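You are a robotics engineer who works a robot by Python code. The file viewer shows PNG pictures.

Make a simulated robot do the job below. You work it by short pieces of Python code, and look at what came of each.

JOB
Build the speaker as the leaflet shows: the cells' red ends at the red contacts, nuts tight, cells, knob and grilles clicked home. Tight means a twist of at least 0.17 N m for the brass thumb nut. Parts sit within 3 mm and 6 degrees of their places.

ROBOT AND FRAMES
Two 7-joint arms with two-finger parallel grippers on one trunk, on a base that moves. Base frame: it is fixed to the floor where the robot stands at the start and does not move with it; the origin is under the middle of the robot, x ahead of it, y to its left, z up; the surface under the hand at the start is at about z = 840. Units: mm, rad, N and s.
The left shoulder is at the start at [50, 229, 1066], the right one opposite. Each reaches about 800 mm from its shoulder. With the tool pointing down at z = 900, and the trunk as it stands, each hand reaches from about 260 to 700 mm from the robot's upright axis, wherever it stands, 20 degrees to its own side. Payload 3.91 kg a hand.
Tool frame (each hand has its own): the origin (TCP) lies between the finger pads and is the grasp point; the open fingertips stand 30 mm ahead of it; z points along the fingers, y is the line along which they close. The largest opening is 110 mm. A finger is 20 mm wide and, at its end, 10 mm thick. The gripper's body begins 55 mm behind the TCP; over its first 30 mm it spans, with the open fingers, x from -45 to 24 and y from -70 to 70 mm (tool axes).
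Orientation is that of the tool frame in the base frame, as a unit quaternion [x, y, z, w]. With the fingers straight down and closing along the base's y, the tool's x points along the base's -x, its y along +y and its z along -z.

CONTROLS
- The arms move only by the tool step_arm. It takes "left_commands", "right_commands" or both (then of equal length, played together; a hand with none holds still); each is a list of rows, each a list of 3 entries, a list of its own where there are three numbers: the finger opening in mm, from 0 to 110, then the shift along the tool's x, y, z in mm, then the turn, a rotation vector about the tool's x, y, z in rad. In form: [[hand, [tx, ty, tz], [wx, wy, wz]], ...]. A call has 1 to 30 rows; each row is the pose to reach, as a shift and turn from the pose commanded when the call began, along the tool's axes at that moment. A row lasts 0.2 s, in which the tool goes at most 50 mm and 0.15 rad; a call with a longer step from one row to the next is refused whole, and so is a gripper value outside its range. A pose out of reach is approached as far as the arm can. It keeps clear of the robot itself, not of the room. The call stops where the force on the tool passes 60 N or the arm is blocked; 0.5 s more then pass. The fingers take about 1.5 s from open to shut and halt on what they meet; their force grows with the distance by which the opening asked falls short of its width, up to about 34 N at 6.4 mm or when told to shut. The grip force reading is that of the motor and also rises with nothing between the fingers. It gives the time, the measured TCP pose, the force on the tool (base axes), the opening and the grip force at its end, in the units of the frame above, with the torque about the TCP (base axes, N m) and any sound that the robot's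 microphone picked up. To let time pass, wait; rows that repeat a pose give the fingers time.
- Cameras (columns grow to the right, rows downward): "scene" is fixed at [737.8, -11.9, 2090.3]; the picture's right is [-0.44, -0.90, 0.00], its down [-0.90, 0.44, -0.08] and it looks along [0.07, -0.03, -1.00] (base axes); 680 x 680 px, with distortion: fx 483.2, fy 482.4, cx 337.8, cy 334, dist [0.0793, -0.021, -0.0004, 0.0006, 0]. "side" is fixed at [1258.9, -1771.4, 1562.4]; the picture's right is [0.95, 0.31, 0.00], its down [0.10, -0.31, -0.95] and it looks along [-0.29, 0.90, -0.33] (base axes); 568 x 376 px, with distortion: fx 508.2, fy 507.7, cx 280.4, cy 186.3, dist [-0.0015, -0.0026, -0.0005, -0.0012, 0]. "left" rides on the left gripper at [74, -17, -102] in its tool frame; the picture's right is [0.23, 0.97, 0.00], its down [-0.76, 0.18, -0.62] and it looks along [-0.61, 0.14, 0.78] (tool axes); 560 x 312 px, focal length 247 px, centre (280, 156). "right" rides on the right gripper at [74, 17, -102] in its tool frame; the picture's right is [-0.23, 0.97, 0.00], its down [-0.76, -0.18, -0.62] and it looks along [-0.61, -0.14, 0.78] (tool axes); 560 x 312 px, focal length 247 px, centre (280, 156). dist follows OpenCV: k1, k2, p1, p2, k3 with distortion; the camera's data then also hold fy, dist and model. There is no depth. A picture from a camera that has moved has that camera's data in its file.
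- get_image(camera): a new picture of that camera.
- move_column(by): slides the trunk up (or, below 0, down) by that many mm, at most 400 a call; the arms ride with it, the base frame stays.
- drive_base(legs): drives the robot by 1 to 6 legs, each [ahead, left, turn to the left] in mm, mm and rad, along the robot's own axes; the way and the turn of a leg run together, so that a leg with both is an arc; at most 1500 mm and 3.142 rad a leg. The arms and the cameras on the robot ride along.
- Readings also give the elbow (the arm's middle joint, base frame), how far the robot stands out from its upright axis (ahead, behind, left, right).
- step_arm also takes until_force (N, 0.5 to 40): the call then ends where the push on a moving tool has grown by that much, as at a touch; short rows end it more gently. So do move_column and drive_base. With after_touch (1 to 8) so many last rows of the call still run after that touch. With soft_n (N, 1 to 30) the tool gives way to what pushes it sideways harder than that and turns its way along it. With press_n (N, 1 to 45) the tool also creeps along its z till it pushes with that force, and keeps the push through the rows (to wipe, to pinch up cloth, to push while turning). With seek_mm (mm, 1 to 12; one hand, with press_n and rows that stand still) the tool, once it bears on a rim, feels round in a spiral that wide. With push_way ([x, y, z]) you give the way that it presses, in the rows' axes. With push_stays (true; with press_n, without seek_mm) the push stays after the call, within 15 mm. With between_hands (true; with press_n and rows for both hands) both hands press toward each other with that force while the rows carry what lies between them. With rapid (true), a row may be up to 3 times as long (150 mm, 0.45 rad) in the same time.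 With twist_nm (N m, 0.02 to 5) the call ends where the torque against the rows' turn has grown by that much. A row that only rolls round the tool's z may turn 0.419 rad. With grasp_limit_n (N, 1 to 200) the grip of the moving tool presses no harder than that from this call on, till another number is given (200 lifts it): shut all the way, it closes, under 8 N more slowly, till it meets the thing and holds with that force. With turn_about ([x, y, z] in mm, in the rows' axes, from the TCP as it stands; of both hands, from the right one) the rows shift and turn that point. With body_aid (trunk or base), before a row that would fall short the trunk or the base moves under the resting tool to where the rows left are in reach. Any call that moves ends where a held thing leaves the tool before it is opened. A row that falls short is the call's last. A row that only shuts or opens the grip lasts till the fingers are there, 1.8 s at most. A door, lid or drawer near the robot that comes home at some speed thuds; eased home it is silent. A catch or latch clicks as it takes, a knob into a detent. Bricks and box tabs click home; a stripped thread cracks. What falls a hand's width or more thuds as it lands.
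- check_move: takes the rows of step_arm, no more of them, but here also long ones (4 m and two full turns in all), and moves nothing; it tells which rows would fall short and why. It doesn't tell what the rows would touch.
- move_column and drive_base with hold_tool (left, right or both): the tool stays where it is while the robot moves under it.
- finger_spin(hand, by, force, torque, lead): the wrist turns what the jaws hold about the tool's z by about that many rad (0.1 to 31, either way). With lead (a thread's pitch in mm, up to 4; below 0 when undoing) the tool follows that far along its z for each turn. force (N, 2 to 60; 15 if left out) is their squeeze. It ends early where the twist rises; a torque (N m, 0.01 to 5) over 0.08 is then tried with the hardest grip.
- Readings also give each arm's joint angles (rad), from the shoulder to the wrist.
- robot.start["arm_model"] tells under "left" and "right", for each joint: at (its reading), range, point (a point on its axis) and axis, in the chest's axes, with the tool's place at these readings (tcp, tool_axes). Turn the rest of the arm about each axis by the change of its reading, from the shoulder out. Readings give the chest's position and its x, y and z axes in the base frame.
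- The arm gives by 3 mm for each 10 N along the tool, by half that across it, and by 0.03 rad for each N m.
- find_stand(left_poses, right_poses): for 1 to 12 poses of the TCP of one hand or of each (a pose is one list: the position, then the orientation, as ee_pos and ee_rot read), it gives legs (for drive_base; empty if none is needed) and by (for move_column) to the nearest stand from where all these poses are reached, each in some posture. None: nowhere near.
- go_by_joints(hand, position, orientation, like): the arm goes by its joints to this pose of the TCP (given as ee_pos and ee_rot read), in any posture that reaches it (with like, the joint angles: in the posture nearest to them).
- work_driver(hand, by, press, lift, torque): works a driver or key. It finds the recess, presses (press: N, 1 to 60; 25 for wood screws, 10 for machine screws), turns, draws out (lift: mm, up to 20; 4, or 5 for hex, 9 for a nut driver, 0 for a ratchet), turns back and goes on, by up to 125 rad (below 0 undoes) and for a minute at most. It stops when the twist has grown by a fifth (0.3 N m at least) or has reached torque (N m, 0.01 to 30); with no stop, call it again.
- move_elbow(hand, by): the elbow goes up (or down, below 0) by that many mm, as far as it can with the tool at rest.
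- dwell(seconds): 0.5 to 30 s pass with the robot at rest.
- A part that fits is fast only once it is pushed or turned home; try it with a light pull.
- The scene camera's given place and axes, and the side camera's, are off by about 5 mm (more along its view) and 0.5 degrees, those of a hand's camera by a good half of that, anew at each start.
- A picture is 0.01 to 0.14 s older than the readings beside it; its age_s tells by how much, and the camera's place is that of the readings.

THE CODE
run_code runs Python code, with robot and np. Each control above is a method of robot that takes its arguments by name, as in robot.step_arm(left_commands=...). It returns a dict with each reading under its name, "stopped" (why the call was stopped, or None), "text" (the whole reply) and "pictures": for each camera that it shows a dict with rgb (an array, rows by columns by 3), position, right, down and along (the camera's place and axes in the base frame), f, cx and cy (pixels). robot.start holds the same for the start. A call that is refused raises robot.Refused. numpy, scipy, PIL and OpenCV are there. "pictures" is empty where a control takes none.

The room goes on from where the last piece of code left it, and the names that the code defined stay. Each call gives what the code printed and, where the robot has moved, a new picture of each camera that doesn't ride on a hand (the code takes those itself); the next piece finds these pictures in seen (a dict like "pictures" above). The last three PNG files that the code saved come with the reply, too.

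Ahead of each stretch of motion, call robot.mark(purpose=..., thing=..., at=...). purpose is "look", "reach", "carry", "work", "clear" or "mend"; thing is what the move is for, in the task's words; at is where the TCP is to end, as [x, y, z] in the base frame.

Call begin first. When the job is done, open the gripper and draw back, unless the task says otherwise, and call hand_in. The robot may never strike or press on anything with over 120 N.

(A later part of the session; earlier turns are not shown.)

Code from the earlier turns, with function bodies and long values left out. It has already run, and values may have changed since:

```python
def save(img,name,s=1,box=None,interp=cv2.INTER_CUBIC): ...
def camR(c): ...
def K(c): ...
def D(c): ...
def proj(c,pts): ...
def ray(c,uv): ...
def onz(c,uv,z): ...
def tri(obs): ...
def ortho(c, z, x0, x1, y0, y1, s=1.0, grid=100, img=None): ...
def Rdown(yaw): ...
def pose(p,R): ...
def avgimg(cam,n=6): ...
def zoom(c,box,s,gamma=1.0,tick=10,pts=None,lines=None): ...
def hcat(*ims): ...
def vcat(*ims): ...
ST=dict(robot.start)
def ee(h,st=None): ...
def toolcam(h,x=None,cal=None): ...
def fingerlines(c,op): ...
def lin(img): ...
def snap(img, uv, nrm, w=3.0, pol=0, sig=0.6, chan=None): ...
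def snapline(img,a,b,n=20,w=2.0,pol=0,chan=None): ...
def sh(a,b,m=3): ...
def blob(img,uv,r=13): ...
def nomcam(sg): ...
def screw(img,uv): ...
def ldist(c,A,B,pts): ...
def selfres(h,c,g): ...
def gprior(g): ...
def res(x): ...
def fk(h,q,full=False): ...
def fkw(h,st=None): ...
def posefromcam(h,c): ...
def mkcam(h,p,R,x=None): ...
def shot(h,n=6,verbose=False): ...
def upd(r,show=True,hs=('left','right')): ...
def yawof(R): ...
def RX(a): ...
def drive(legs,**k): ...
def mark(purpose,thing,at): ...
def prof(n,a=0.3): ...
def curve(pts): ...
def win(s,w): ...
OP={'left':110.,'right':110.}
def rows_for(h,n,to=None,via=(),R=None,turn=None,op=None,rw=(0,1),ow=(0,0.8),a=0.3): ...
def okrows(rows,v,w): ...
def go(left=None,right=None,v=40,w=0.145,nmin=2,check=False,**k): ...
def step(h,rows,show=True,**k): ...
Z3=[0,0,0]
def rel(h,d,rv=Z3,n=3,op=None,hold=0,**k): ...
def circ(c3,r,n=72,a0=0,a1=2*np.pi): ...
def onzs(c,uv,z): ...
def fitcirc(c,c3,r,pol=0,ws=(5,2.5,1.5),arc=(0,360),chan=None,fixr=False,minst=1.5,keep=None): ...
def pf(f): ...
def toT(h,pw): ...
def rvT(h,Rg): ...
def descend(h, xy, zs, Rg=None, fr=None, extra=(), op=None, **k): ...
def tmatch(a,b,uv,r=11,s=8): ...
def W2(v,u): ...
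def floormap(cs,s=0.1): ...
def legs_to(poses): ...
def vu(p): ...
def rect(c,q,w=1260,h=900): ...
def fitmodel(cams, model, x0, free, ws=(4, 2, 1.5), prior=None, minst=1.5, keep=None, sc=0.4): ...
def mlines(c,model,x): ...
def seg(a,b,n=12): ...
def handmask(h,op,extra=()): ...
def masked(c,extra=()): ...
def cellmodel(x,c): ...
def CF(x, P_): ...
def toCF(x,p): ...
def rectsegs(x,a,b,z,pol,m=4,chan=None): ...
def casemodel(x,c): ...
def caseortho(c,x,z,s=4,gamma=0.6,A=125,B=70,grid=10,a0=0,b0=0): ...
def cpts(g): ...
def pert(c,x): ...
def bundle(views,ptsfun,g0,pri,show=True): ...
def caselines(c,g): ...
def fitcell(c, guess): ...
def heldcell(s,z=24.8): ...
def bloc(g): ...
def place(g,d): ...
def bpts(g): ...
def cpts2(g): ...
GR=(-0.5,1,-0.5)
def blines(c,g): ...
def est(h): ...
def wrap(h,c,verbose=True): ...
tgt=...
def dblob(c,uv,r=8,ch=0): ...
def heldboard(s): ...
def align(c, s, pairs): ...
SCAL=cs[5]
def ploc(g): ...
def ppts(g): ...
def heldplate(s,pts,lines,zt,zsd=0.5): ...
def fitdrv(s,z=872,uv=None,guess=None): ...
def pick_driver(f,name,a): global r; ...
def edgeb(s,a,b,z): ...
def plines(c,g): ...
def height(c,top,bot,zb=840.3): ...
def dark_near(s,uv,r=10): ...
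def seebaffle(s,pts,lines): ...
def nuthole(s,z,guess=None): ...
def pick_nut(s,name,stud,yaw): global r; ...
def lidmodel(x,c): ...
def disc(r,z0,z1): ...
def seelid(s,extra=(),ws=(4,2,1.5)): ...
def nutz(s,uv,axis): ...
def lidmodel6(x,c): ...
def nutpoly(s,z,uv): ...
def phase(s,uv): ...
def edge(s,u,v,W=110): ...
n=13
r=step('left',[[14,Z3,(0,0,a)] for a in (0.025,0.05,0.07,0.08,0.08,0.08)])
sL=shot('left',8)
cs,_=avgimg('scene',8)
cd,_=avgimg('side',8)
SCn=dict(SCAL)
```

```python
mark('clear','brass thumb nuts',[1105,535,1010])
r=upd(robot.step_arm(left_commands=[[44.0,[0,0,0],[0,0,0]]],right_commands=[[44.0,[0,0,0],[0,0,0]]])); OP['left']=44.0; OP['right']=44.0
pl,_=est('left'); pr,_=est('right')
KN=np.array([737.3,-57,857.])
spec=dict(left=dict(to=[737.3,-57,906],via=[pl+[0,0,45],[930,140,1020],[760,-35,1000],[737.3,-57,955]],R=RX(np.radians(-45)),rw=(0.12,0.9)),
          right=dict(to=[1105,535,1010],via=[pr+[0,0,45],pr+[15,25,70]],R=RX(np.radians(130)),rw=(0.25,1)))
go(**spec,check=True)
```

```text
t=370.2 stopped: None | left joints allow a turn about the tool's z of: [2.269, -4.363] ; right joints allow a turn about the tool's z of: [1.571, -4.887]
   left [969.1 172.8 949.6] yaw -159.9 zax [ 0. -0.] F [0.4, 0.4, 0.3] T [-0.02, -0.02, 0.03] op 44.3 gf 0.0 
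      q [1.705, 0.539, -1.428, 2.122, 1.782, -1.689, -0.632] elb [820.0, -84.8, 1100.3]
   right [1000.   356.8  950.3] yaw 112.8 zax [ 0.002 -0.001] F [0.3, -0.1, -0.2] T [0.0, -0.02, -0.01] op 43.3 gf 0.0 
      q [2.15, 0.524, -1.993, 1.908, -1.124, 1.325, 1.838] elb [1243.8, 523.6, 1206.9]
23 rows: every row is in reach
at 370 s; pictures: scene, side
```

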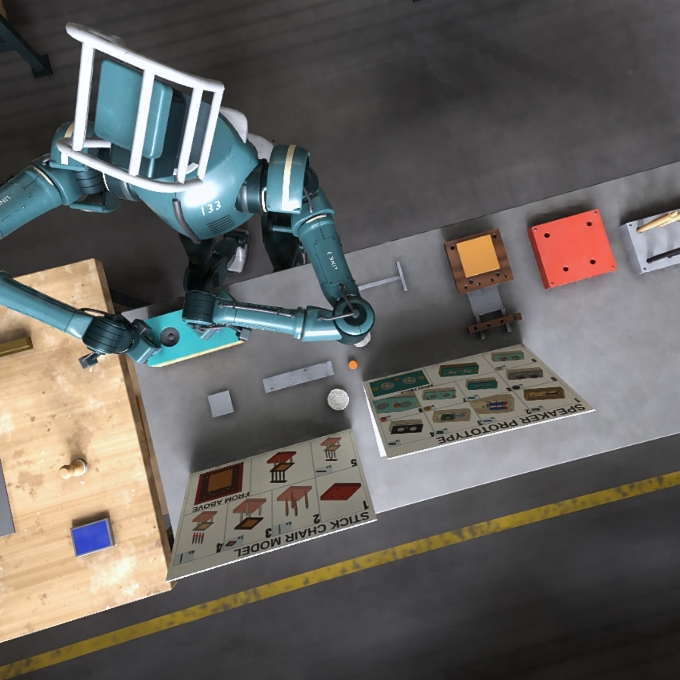

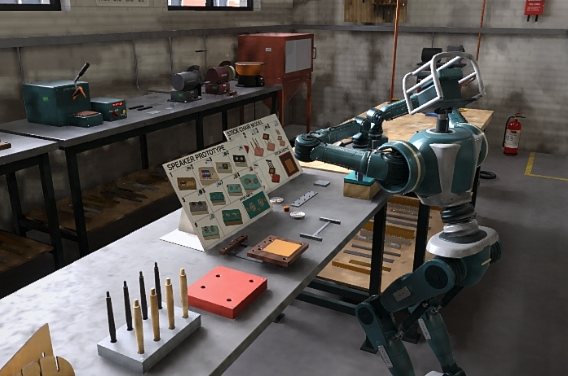

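```python
for h in ('left','right'):
    p0,R0=est(h); rows=rows_for(h,23,**spec[h]); print([tuple(np.round(R0.apply(x[1])).astype(int)) for x in rows[:8]])
mark('reach','knob',[737.3,-57,906])
r=go(**spec)
l70=shot('left',8)
save(zoom(l70,(0,0,560,312),2,0.8),'a.png')
```

```text
[(np.int64(0), np.int64(0), np.int64(3)), (np.int64(0), np.int64(0), np.int64(11)), (np.int64(-2), np.int64(-1), np.int64(24)), (np.int64(-6), np.int64(-5), np.int64(40)), (np.int64(-16), np.int64(-14), np.int64(55)), (np.int64(-32), np.int64(-28), np.int64(62)), (np.int64(-49), np.int64(-45), np.int64(64)), (np.int64(-66), np.int64(-62), np.int64(65))]
[(np.int64(0), np.int64(0), np.int64(2)), (np.int64(0), np.int64(0), np.int64(6)), (np.int64(0), np.int64(0), np.int64(14)), (np.int64(1), np.int64(1), np.int64(24)), (np.int64(2), np.int64(3), np.int64(36)), (np.int64(4), np.int64(7), np.int64(49)), (np.int64(9), np.int64(15), np.int64(59)), (np.int64(16), np.int64(26), np.int64(62))]
t=375.2 stopped: None | left joints allow a turn about the tool's z of: [3.316, -2.618] ; right joints allow a turn about the tool's z of: [1.92, -4.014]
   left [737.3 -57.  905. ] yaw -45.1 zax [0.004 0.002] F [-0.1, -1.0, -0.2] T [-0.01, 0.02, -0.04] op 44.3 gf 0.0 
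      q [1.665, 1.333, -1.567, 1.861, 1.623, -1.656, 0.298] elb [893.0, -314.3, 1069.2]
   right [1105.7  535.  1010.1] yaw 129.6 zax [-0.001 -0.002] F [0.1, 0.0, 0.6] T [0.03, 0.0, 0.01] op 43.3 gf 0.1 
      q [2.274, 1.089, -1.983, 1.881, -1.206, 1.686, 1.073] elb [1401.2, 571.7, 1155.1]
at 375 s; pictures: scene, side, a.png
```

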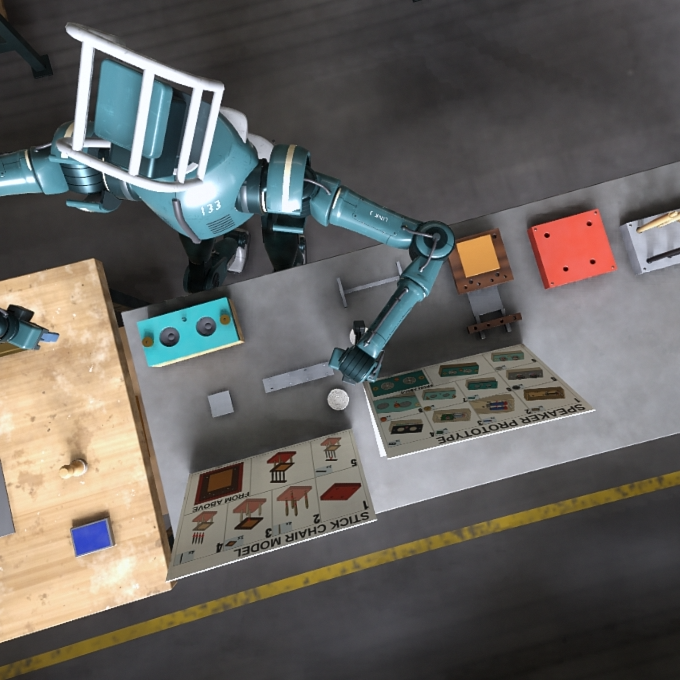

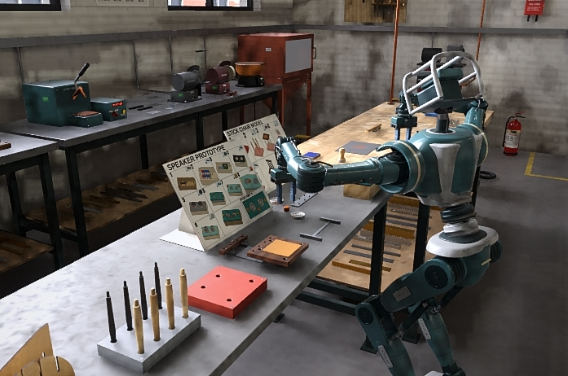

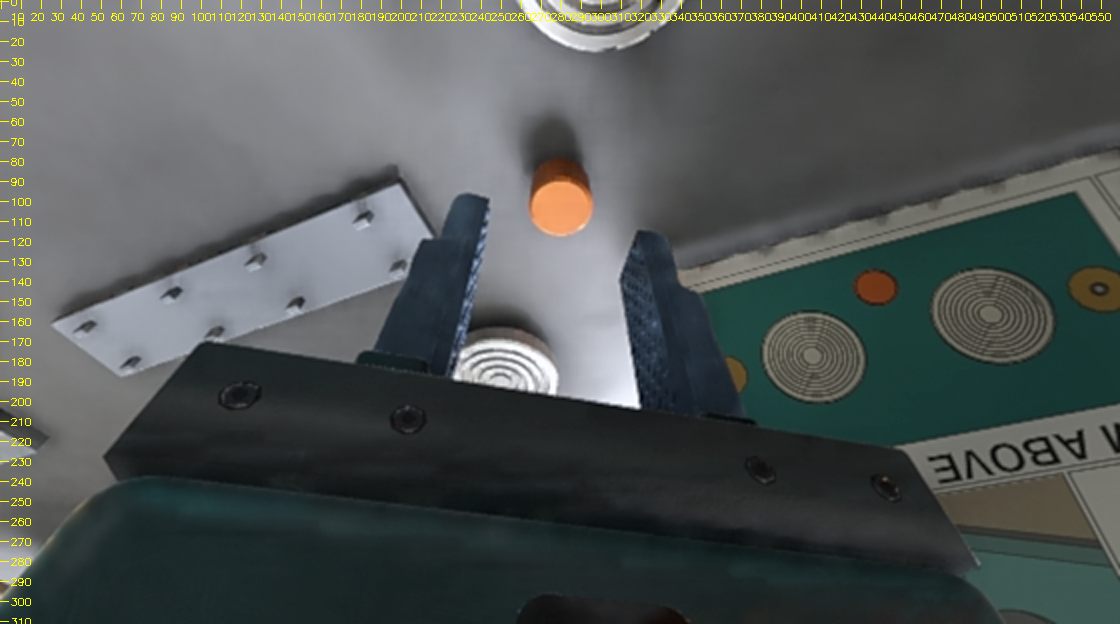

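```python
def arcpts(c3,r,a0,a1,n):
    a=np.linspace(a0,a1,n); return np.c_[c3[0]+r*np.cos(a),c3[1]+r*np.sin(a),np.full(n,c3[2])]
OR_=(1,0,-1)
def knobmodel(x,c):
    # x,y,ztop,r,zbot
    a=np.arctan2(c['position'][1]-x[1],c['position'][0]-x[0])
    return [(arcpts([x[0],x[1],x[2]],x[3],a+1.6,a+2*np.pi-1.6,30),0,OR_),(arcpts([x[0],x[1],x[4]],x[3],a-1.3,a+1.3,24),0,OR_)]
xk,mad,n=fitmodel([l70],knobmodel,[737.3,-57,858,11,840.3],[0,1,2,3],ws=(3,1.5,1.2)); print(xk,mad,n)
pts=np.vstack([proj(l70,m[0]) for m in knobmodel(xk,l70)])
save(hcat(zoom(l70,(255,70,305,125),12,0.8),zoom(l70,(255,70,305,125),12,0.8,pts=pts)),'a.png')
```

```text
[738.608 -58.449 857.084  10.524 840.3  ] 0.1390871963909397 54
at 375 s; pictures: a.png
```

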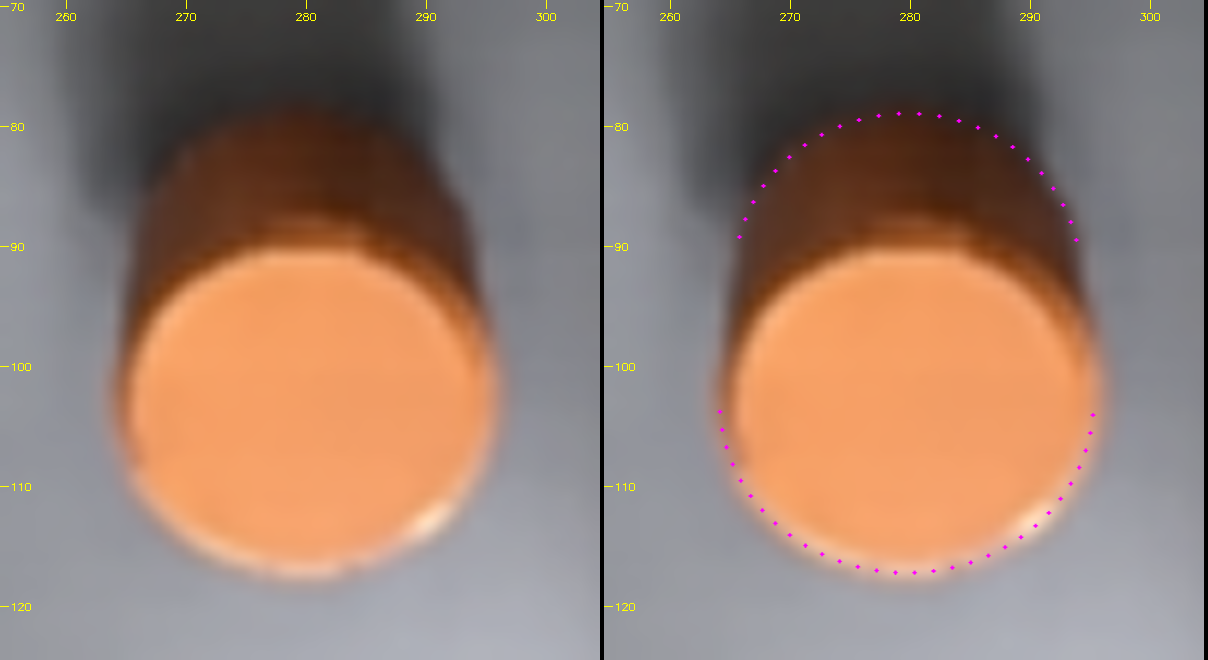

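```python
mark('reach','knob',[738.3,-58.1,873])
r=descend('left',[738.3,-58.1],[899,891,883,877,873.2],Rg=RX(np.radians(-45)),until_force=6)
l71=shot('left',6)
xk1,mad,n=fitmodel([l71],knobmodel,xk,[0,1,2,3],ws=(3,1.5,1.2)); print(xk1,mad,n)
off=l71['R'].inv().apply(xk1[:3]-l71['p']); print(off)
if r['stopped'] is None and n>45 and mad<0.4 and np.abs(off[:2]).max()<2:
    r=step('left',[[12,Z3,Z3]],grasp_limit_n=200)
l72=shot('left',8)
save(vcat(zoom(l71,(180,60,380,180),5,0.8),zoom(l72,(180,60,380,180),5,0.8)),'a.png')
```

```text
t=376.9 stopped: None | left joints allow a turn about the tool's z of: [3.316, -2.618]
   left [738.  -58.4 873.8] yaw -45.2 zax [-0.005 -0.002] F [0.6, 0.0, -0.1] T [0.02, 0.0, 0.0] op 44.3 gf 0.0 
      q [1.6, 1.344, -1.593, 1.88, 1.573, -1.574, 0.302] elb [895.3, -315.9, 1060.2]
[738.154 -59.25  857.192  10.415 840.3  ] 0.07479793479743624 54
[ 0.873  0.06  16.743]
t=377.7 stopped: None | left joints allow a turn about the tool's z of: [3.316, -2.618]
   left [738.1 -58.5 873.4] yaw -45.2 zax [-0.004 -0.003] F [-0.1, 0.8, 0.0] T [0.0, -0.04, 0.01] op 20.8 gf 28.1 
      q [1.6, 1.344, -1.595, 1.88, 1.573, -1.574, 0.302] elb [895.3, -315.9, 1060.2]
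at 378 s; pictures: scene, side, a.png
```

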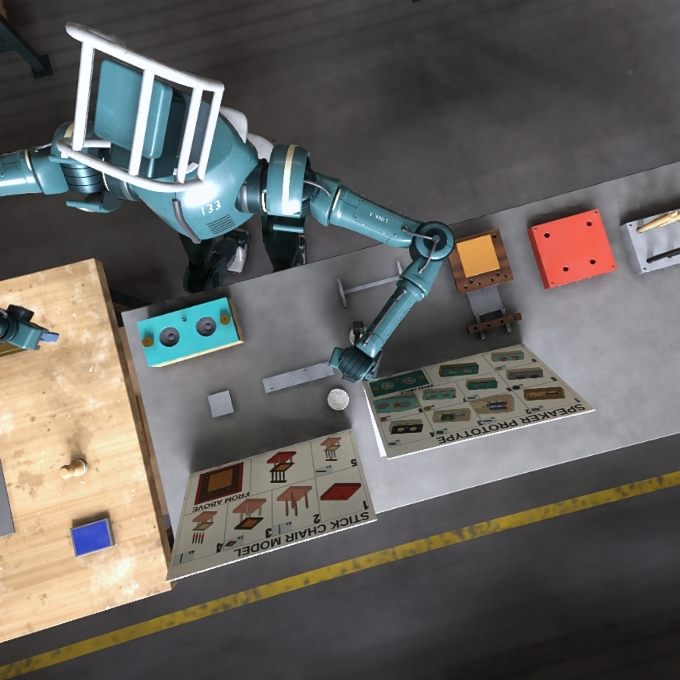

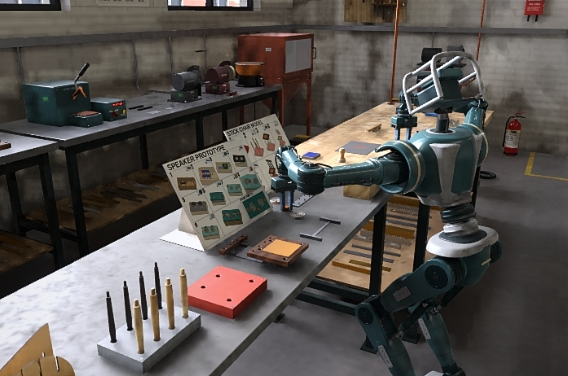

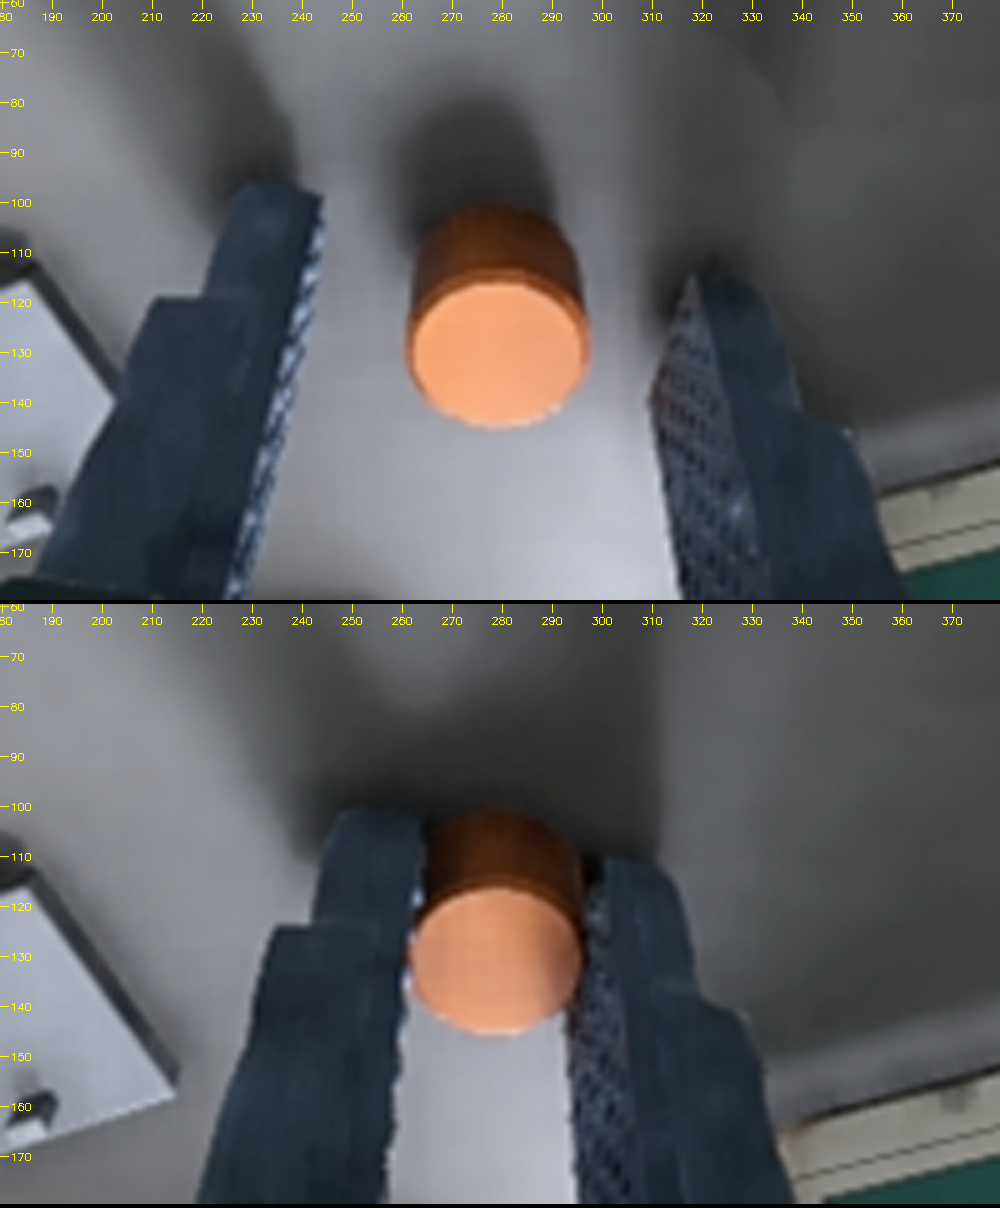

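```python
def knobtop(s,ztop):
    c3=onz(s,(279,130),ztop); f=fitcirc(s,c3,9.6,pol=0,ws=(2.5,1.2,1.2),chan=(1,0,-1)); return f
for s in (l70,l71,l72):
    uv=(280,103) if s is l70 else (279,130)
    for z in (857.5,858.3,859):
        f=fitcirc(s,onz(s,uv,z),9.6,pol=0,ws=(2.5,1.2,1.2),chan=(1,0,0)); print(z,np.round(f['c'],2),round(f['r'],2),np.round(s['R'].inv().apply(f['c']-s['p']),2))
pl,_=est('left')
spec=dict(left=dict(to=[1014,261.3,1000],via=[pl+[0,0,50],[770,-20,1010],[980,220,1025],[1014,261.3,1018]],R=RX(np.radians(-45))))
go(**spec,check=True)
mark('carry','knob',[1014,261.3,953])
r=go(**spec)
l73=shot('left',10)
save(zoom(l73,(0,0,560,312),2,0.8),'a.png')
save(zoom(l73,(245,65,315,155),10,0.8),'b.png')
```

```text
857.5 [738.07 -58.48 857.5 ] 10.2 [ 1.83  0.54 47.72]
858.3 [738.41 -58.69 858.3 ] 10.15 [ 2.22  0.45 46.92]
859 [738.7  -58.88 859.  ] 10.1 [ 2.57  0.37 46.22]
857.5 [737.78 -59.05 857.5 ] 9.89 [ 0.47  0.18 16.44]
858.3 [738.22 -59.33 858.3 ] 9.82 [ 0.98  0.07 15.64]
859 [738.61 -59.57 859.  ] 9.76 [ 1.42 -0.03 14.93]
857.5 [737.86 -58.77 857.5 ] 10.0 [ 0.19 -0.07 16.23]
858.3 [738.29 -59.05 858.3 ] 9.94 [ 0.69 -0.18 15.43]
859 [738.68 -59.29 859.  ] 9.87 [ 1.14 -0.28 14.73]
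17 rows: every row is in reach
t=381.5 stopped: None | left joints allow a turn about the tool's z of: [4.363, -2.269]
   left [1014.6  262.2 1000.7] yaw -45.2 zax [-0.002  0.   ] F [-0.1, 0.4, -0.2] T [0.04, 0.0, 0.03] op 20.7 gf 28.7 
      q [1.908, 0.206, -1.484, 1.808, 1.927, -1.642, 1.395] elb [859.6, 4.9, 1164.2]
at 382 s; pictures: scene, side, a.png, b.png
```

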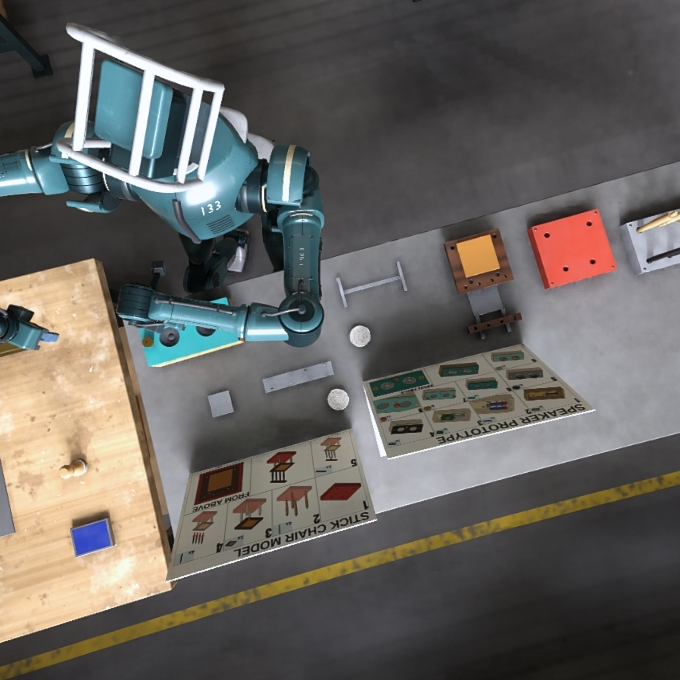

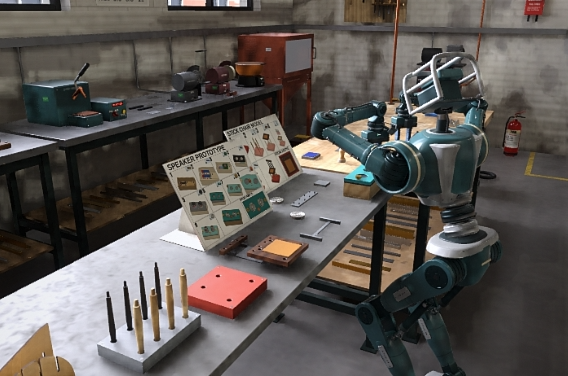

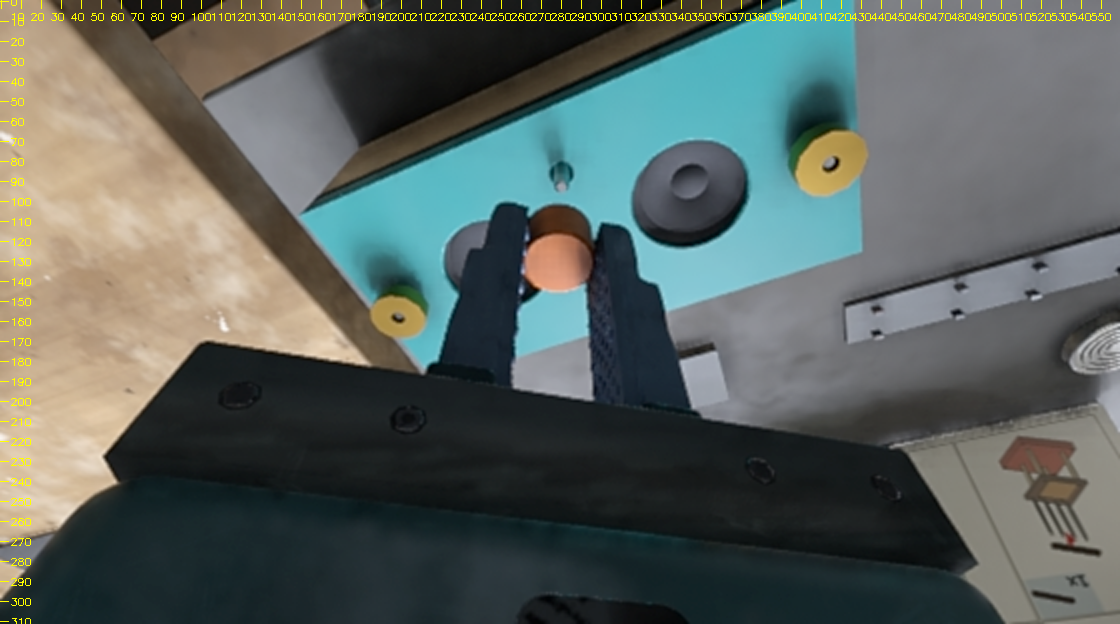

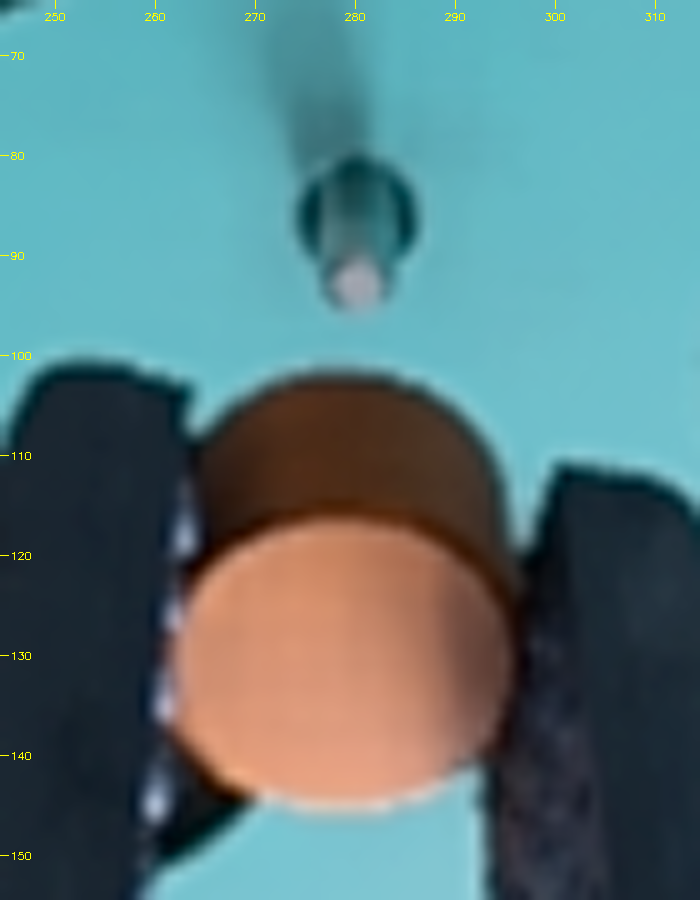

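```python
xl=seelid(l73,[disc(13,13,35)]); print(xl)
f=fitcirc(l73,onz(l73,(280.3,92.7),932.5),2.0,pol=0,ws=(1.5,1,1),chan=(1,0,0)); print(f['c'],f['r'],proj(l73,f['c'][None]))
for z in (931.5,932.5,933.5):
    q=onz(l73,proj(l73,f['c'][None])[0],z); print(z,np.round(q,2),np.round(l73['R'].inv().apply(q-l73['p']),2),np.round(toCF(xl,q),2))
fh=fitcirc(l73,onz(l73,(280.2,86),xl[3]),5.0,pol=0,ws=(1.5,1,1),chan=(0,1,0),keep=lambda uv:~((np.abs(uv[:,0]-280.3)<4)&(uv[:,1]>86))); print('hole',fh['c'],fh['r'],toCF(xl,fh['c']))
zt=l73['p'][2]-15.4
fk=fitcirc(l73,onz(l73,(279,130),zt),9.9,pol=0,ws=(2.5,1.2,1.2),chan=(1,0,0)); print('knob top',fk['r'],l73['R'].inv().apply(fk['c']-l73['p']))
zb=l73['p'][2]-33.2
fb=fitcirc(l73,np.r_[fk['c'][:2],zb],10.5,pol=0,ws=(2,1.2,1.2),chan=(0,1,0),arc=(-32-65,-32+65)); print('knob bot',fb['r'],l73['R'].inv().apply(fb['c']-l73['p']))
print(l73['p'],est('left')[0])
```

```text
lid [  0.556  -0.133 916.395] yaw 80.26 mad 0.12 87
[983.445 266.728   1.401 916.395]
[1014.016  260.685  932.5  ] 1.5918339560947619 [[280.425  92.931]]
931.5 [1013.63  260.92  931.5 ] [ 0.42  1.08 69.31] [ -0.61  30.73 931.5 ]
932.5 [1014.02  260.68  932.5 ] [ 0.86  0.98 68.31] [ -0.78  31.15 932.5 ]
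933.5 [1014.4   260.45  933.5 ] [ 1.3   0.87 67.31] [ -0.95  31.57 933.5 ]
hole [1012.481  261.697  916.395] 4.8975309434321295 [ -0.045  29.469 916.395]
knob top 10.017863026634124 [ 0.548 -0.259 15.398]
knob bot 10.748991930264543 [ 0.232 -0.067 33.199]
[1014.306  261.966 1000.813] [1014.306  261.966 1000.813]
at 382 s; pictures: none, as the robot has not moved
```

```python
LID=xl.copy()
SH=toCF(xl,onz(l73,(280.4,92.9),932.8)); KT=np.array([0.4,-0.1,33.2])
tgt=CF(xl,SH)[:2]-RX(np.radians(-45)).apply(KT)[:2]; print(SH,tgt)
r=descend('left',tgt,[996,988,979,973,970.5],Rg=RX(np.radians(-45)),until_force=5)
l74=shot('left',8)
xl=seelid(l74,[disc(13,13,35)]); print(xl)
q=CF(xl,SH); print('shaft in tool',l74['R'].inv().apply(q-l74['p']))
save(zoom(l74,(245,65,315,155),8,0.8),'b.png')
```

```text
Traceback (most recent call last):
  File "code113", line 3, in <module>
    tgt=CF(xl,SH)[:2]-RX(np.radians(-45)).apply(KT)[:2]; print(SH,tgt)
        ~~~~~~~~~~~~~^~~~~~~~~~~~~~~~~~~~~~~~~~~~~~~~~~
ValueError: operands could not be broadcast together with shapes (1,3) (2,)
at 382 s; pictures: none, as the robot has not moved
```

```python
CF1=lambda x,p: np.ravel(CF(x,p))
tgt=CF1(xl,SH)[:2]-RX(np.radians(-45)).apply(KT)[:2]; print(SH,tgt)
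assert np.linalg.norm(tgt-[1014,261])<3
r=descend('left',tgt,[996,988,979,973,970.5],Rg=RX(np.radians(-45)),until_force=5)
l74=shot('left',8)
xl=seelid(l74,[disc(13,13,35)]); print(xl)
q=CF1(xl,SH); print('shaft in tool',l74['R'].inv().apply(q-l74['p']))
save(zoom(l74,(245,65,315,155),8,0.8),'b.png')
```

```text
[ -0.826  31.31  932.8  ] [1013.809  260.828]
t=383.2 stopped: None | left joints allow a turn about the tool's z of: [4.363, -2.269]
Traceback (most recent call last):
  File "code9", line 73, in step
    return upd(r,show,hs=(h,))
  File "code9", line 13, in upd
    p,R=est(h)
        ~~~^^^
  File "code49", line 5, in est
    p,R=ee(h); p3,R3=fkw(h); return (p+p3)/2,Rot.concatenate([R,R3]).mean()
                     ~~~^^^
  File "code8", line 13, in fkw
    st=st or ST; C=np.array(st['chest axes']).T; p,R=fk(h,st[h+'_joint angles'])
                                                     ~~^^^^^^^^^^^^^^^^^^^^^^^^^
TypeError: 'dict' object is not callable
at 383 s; pictures: scene, side
```

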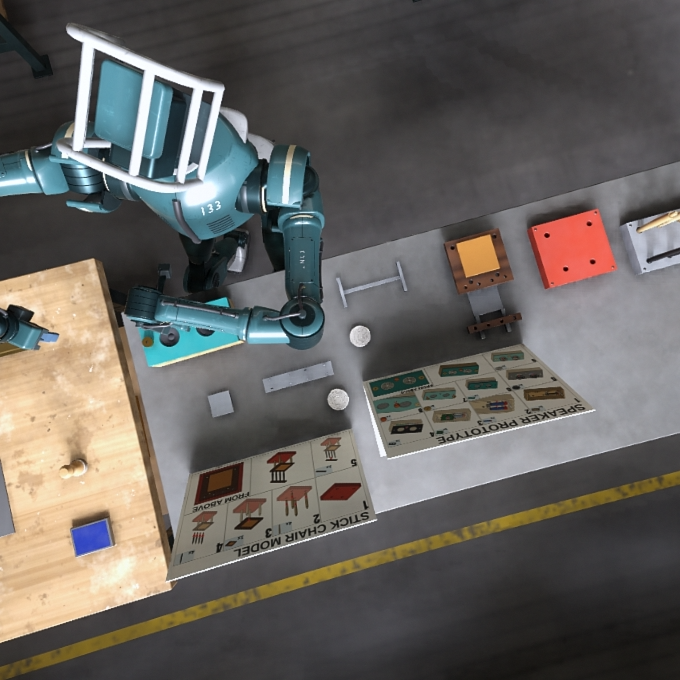

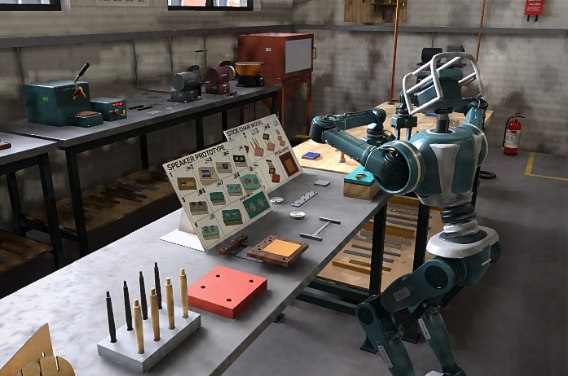

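```python
import linecache, ast
defs={}
for i in range(1,115):
    src=''.join(linecache.getlines('code%d'%i))
    if not src: continue
    try: t=ast.parse(src)
    except Exception: continue
    for nd in t.body:
        if isinstance(nd,ast.FunctionDef): defs.setdefault(nd.name,[]).append((i,ast.get_source_segment(src,nd)))
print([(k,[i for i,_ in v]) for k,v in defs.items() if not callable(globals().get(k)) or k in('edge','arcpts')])
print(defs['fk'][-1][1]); exec(defs['fk'][-1][1])
print(est('left')[0],ST['left_force'],OP)
l74=shot('left',8)
xl=seelid(l74,[disc(13,13,35)]); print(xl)
q=CF1(xl,SH); print('shaft in tool',l74['R'].inv().apply(q-l74['p']))
save(zoom(l74,(245,65,315,155),8,0.8),'b.png')
```

```text
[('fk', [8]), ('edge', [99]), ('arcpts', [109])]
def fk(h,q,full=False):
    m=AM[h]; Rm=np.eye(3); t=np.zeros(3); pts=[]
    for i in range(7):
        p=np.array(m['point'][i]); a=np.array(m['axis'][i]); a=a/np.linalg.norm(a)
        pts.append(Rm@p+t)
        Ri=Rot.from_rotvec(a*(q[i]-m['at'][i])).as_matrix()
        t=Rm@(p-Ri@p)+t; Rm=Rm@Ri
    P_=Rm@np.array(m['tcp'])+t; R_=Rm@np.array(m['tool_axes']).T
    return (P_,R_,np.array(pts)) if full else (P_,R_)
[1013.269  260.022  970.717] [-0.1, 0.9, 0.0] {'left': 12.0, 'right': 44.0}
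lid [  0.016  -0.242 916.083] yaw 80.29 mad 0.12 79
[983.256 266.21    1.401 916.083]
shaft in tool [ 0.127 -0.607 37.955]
at 383 s; pictures: b.png
```

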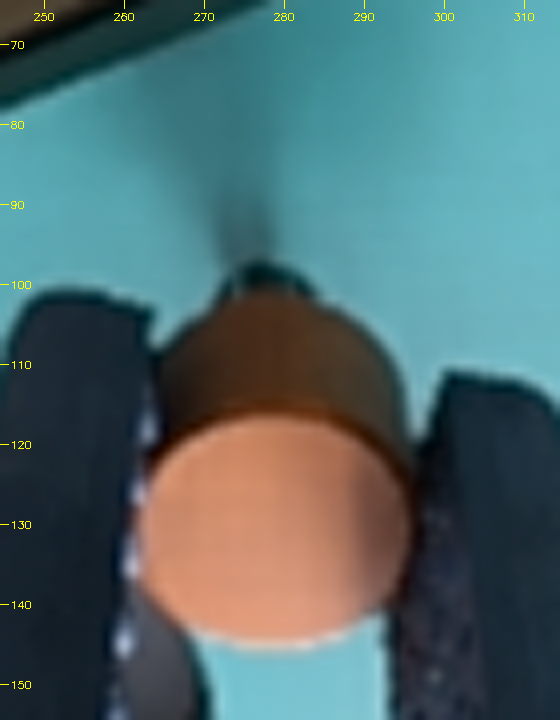

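```python
tgt=q[:2]-l74['R'].apply(KT)[:2]
r=descend('left',tgt,[968.5,966.5,964.5,962.5,960.5,958.5,956.5,954.5,952.5,951,949.5],until_force=7)
l75=shot('left',6)
xl=seelid(l75,[disc(13,13,35)]); q=CF1(xl,SH); print('shaft in tool',l75['R'].inv().apply(q-l75['p']))
save(zoom(l75,(245,65,315,155),8,0.8),'b.png')
```

```text
t=385.8 stopped: stopped in row 11 (left hand): the force on the tool changed by as much as was asked; the commanded pose now lies on the row's line, as far along as the tool got | left joints allow a turn about the tool's z of: [4.363, -2.269] ; heard: snap ; stopped in row 11 (left hand): the force on the tool changed by as much as was asked; the commanded pose now lies on the row's line, as far along as the tool got
   left [1014.8  260.2  954.5] yaw -45.1 zax [-0.004 -0.001] F [0.0, -0.5, 1.0] T [-0.06, 0.06, 0.0] op 20.7 gf 28.6 
      q [1.841, 0.213, -1.559, 1.866, 1.841, -1.564, 1.421] elb [852.6, 6.6, 1141.7]
lid [  0.26   -0.097 916.27 ] yaw 80.32 mad 0.07 70
shaft in tool [ 0.02  -0.091 21.805]
at 386 s; pictures: scene, side, b.png
```

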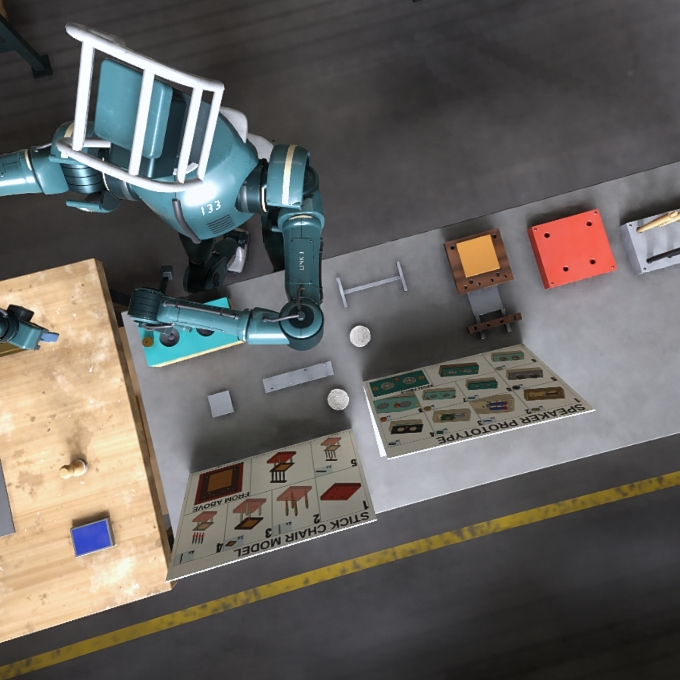

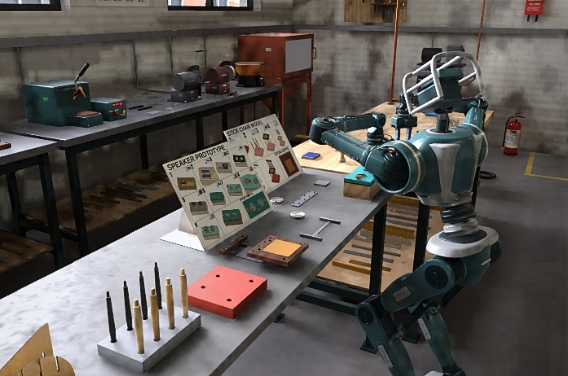

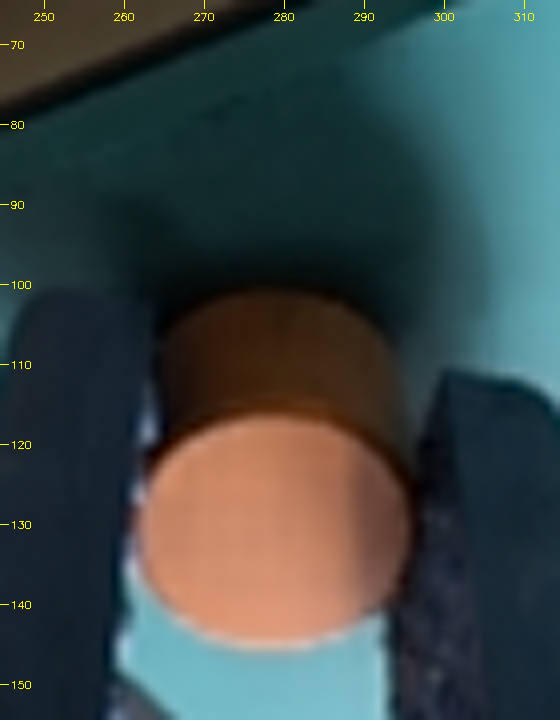

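```python
mark('work','knob',[1014.8,260.2,956])
r=step('left',[[12,(0,0,-d),Z3] for d in (1.0,1.9,1.9,1.9,1.9)])
print(r['left_mean force'])
cs,_=avgimg('scene',8); SCn=dict(SCAL); SCn['rgb']=cs['rgb']
for uv in ((359.5,336),(337.8,399)):
    f=fitcirc(SCn,onz(SCn,uv,851),26.5,pol=0,ws=(2,1.5)); print(f['c'],f['r'])
print(GR); print(defs.keys())
```

```text
t=386.9 stopped: None | left joints allow a turn about the tool's z of: [4.363, -2.269]
   left [1013.9  261.1  954.7] yaw -45.0 zax [ 0.005 -0.003] F [-0.4, -2.1, -1.4] T [-0.17, 0.07, 0.05] op 20.7 gf 28.3 
      q [1.838, 0.215, -1.555, 1.859, 1.848, -1.566, 1.414] elb [854.1, 9.3, 1140.3]
[-0.4, -1.32, -1.14]
[ 795.023 -106.25   851.   ] 26.92651455210843
[675.292  14.478 851.   ] 26.743421913898196
(-0.5, 1, -0.5)
dict_keys(['save', 'camR', 'K', 'D', 'proj', 'ray', 'onz', 'tri', 'ortho', 'Rdown', 'pose', 'avgimg', 'zoom', 'hcat', 'vcat', 'ee', 'toolcam', 'fingerlines', 'lin', 'snap', 'snapline', 'sh', 'blob', 'nomcam', 'screw', 'ldist', 'selfres', 'gprior', 'res', 'fk', 'fkw', 'posefromcam', 'mkcam', 'wrap', 'shot', 'upd', 'yawof', 'RX', 'est', 'drive', 'mark', 'prof', 'curve', 'win', 'rows_for', 'okrows', 'go', 'step', 'rel', 'circ', 'onzs', 'fitcirc', 'pf', 'toT', 'rvT', 'descend', 'tmatch', 'W2', 'floormap', 'legs_to', 'vu', 'rect', 'fitmodel', 'mlines', 'seg', 'handmask', 'masked', 'cellmodel', 'CF', 'toCF', 'rectsegs', 'casemodel', 'caseortho', 'cpts', 'pert', 'bundle', 'caselines', 'fitcell', 'heldcell', 'bloc', 'place', 'bpts', 'cpts2', 'blines', 'dblob', 'heldboard', 'align', 'ploc', 'ppts', 'heldplate', 'fitdrv', 'pick_driver', 'edgeb', 'plines', 'height', 'dark_near', 'seebaffle', 'nuthole', 'pick_nut', 'lidmodel', 'disc', 'seelid', 'nutz', 'lidmodel6', 'nutpoly', 'phase', 'edge', 'arcpts', 'knobmodel',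 'knobtop'])
at 387 s; pictures: scene, side
```

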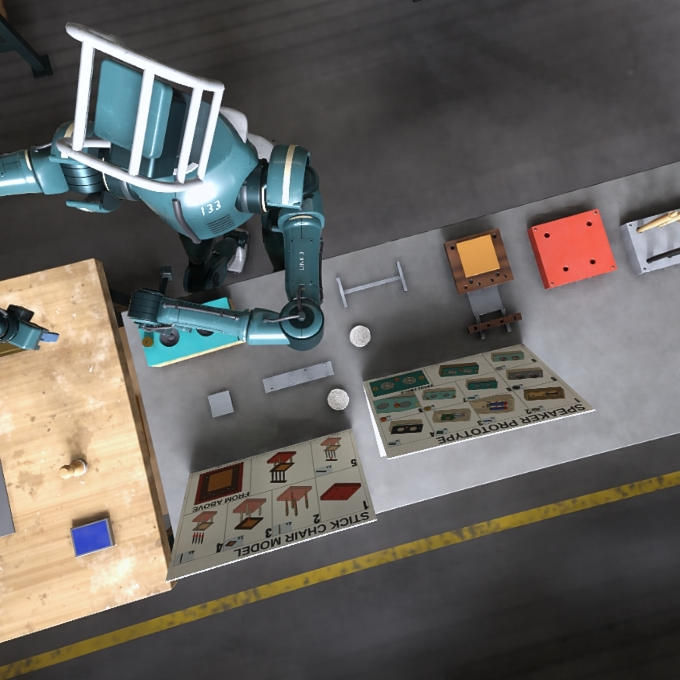

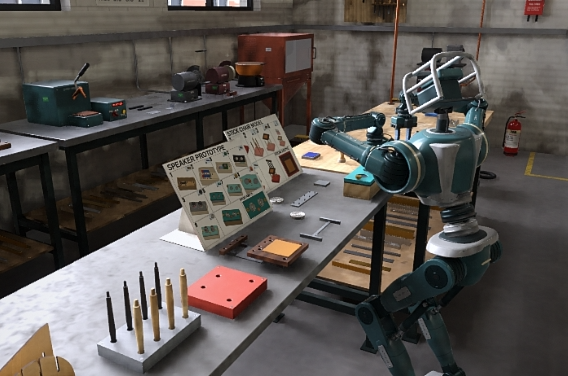

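```python
mark('clear','knob',[1014,261,1005])
r=step('left',[[40,Z3,Z3]])
pl,_=est('left')
G1=np.array([795.3,-106.8])
spec=dict(left=dict(to=[*G1,903],via=[pl+[0,0,45],[985,225,1020],[820,-70,995],[*G1,950]],R=RX(np.radians(-95)),rw=(0.15,0.85),op=74,ow=(0.3,0.8)))
go(**spec,check=True)
mark('reach','grille',[*G1,874])
r=go(**spec)
l76=shot('left',8)
save(zoom(l76,(0,0,560,312),2,0.8),'a.png')
save(zoom(l76,(230,50,330,140),9,0.8),'b.png')
```

```text
t=387.7 stopped: None | left joints allow a turn about the tool's z of: [4.363, -2.269]
   left [1014.8  260.3  956.7] yaw -45.1 zax [ 0.005 -0.002] F [0.4, 0.1, -0.1] T [0.04, 0.0, -0.04] op 39.8 gf 0.0 
      q [1.84, 0.215, -1.553, 1.861, 1.85, -1.566, 1.415] elb [851.9, 6.2, 1140.6]
17 rows: every row is in reach
t=391.5 stopped: None | left joints allow a turn about the tool's z of: [2.443, -3.491]
   left [ 795.9 -107.1  900.4] yaw -94.9 zax [-0.002  0.   ] F [1.2, 0.4, -0.1] T [0.02, 0.01, -0.01] op 73.6 gf 0.0 
      q [1.496, 1.581, -1.391, 2.119, 1.623, -1.66, -0.56] elb [949.2, -365.0, 1063.5]
at 392 s; pictures: scene, side, a.png, b.png
```

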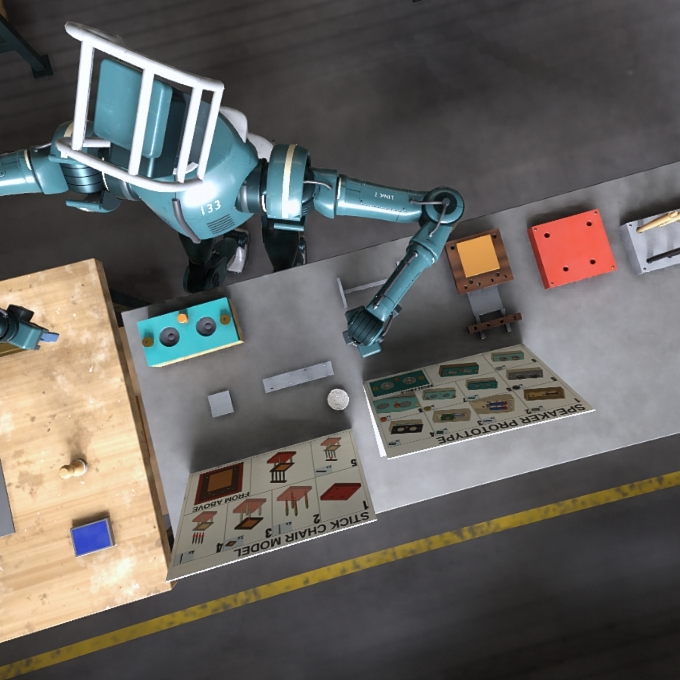

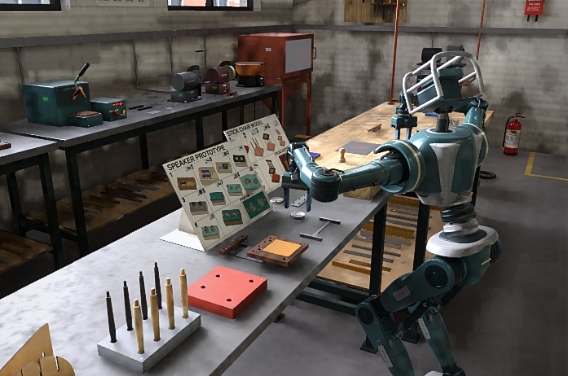

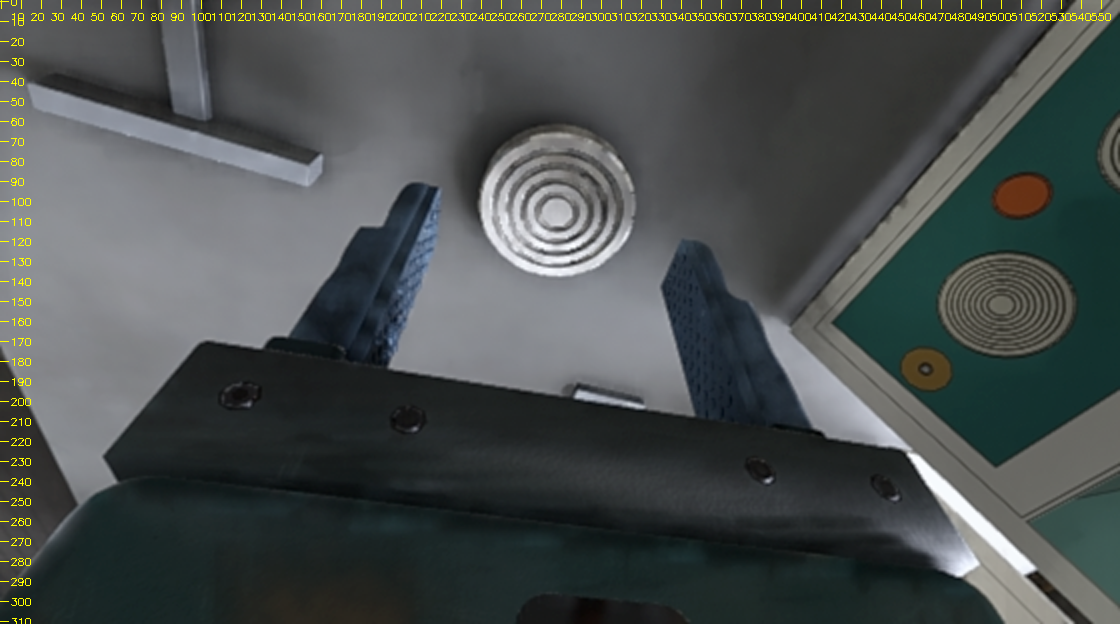

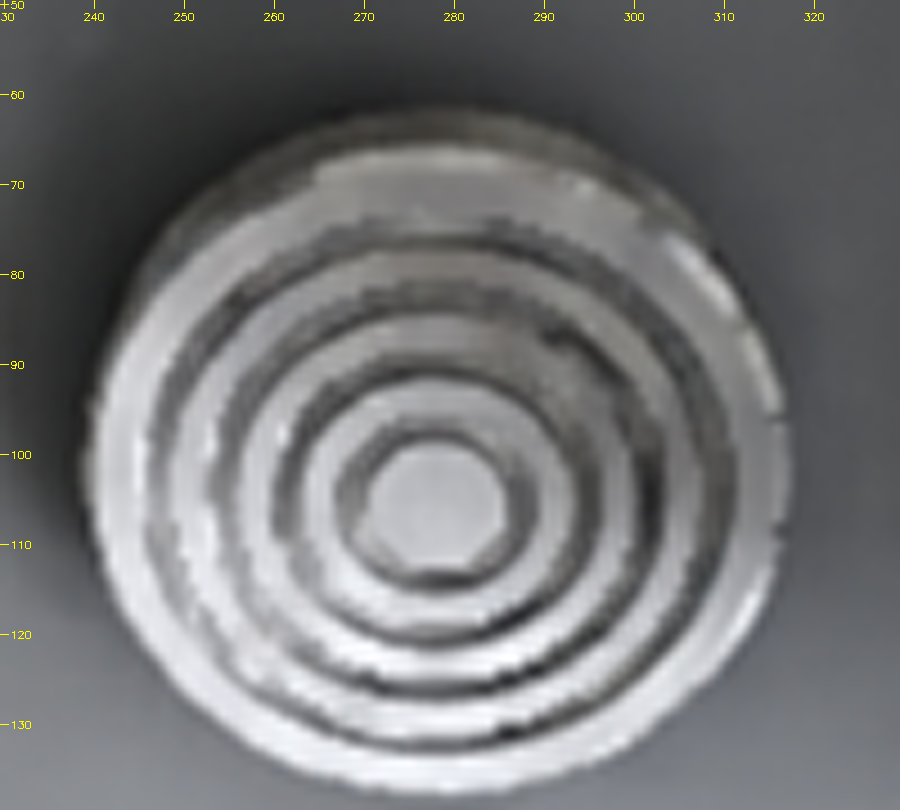

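```python
def grilletop(s,z,uv,r=26.4,**k):
    return fitcirc(s,onz(s,uv,z),r,pol=0,ws=(2,1.2,1.2),**k)
def hub(s,z,uv): return fitcirc(s,onz(s,uv,z),5.2,pol=0,ws=(1.5,1.0,1.0))
for z in (850.5,851.5,852.5):
    f=grilletop(l76,z,(278,105.7)); f2=hub(l76,z,(278,105.7)); print(z,f['c'],round(f['r'],2),round(f['mad'],2),f2['c'],round(f2['r'],2))
f=grilletop(l76,851.5,(278,105.7))
a=np.arctan2(*(l76['position']-f['c'])[[1,0]])
for zb in (841,842,843,844,845,846,847,851.5): print(zb,proj(l76,arcpts(np.r_[f['c'][:2],zb],f['r'],a,a,1))[0])
print(np.round(l76['rgb'][56:72,276:281].astype(float).mean(1)))
save(zoom(l76,(230,50,330,140),9,0.8,pts=f['L']),'b.png')
```

```text
850.5 [ 795.302 -106.591  850.5  ] 26.7 0.16 [ 795.606 -106.163  850.5  ] 5.27
851.5 [ 795.375 -107.09   851.5  ] 26.52 0.16 [ 795.678 -106.666  851.5  ] 5.23
852.5 [ 795.444 -107.606  852.5  ] 26.35 0.16 [ 795.746 -107.18   852.5  ] 5.2
841 [278.766  60.941]
842 [278.764  61.439]
843 [278.762  61.943]
844 [278.76   62.451]
845 [278.757  62.964]
846 [278.755  63.483]
847 [278.753  64.007]
851.5 [278.743  66.43 ]
[[ 39.  40.  40.]
 [ 35.  36.  37.]
 [ 33.  33.  34.]
 [ 31.  31.  32.]
 [ 28.  28.  29.]
 [ 30.  29.  29.]
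 [ 44.  42.  40.]
 [ 49.  46.  43.]
 [ 46.  44.  40.]
 [ 55.  52.  48.]
 [101.  99.  94.]
 [138. 135. 131.]
 [132. 130. 127.]
 [111. 109. 107.]
 [105. 102. 102.]
 [105. 103. 103.]]
at 392 s; pictures: b.png
```

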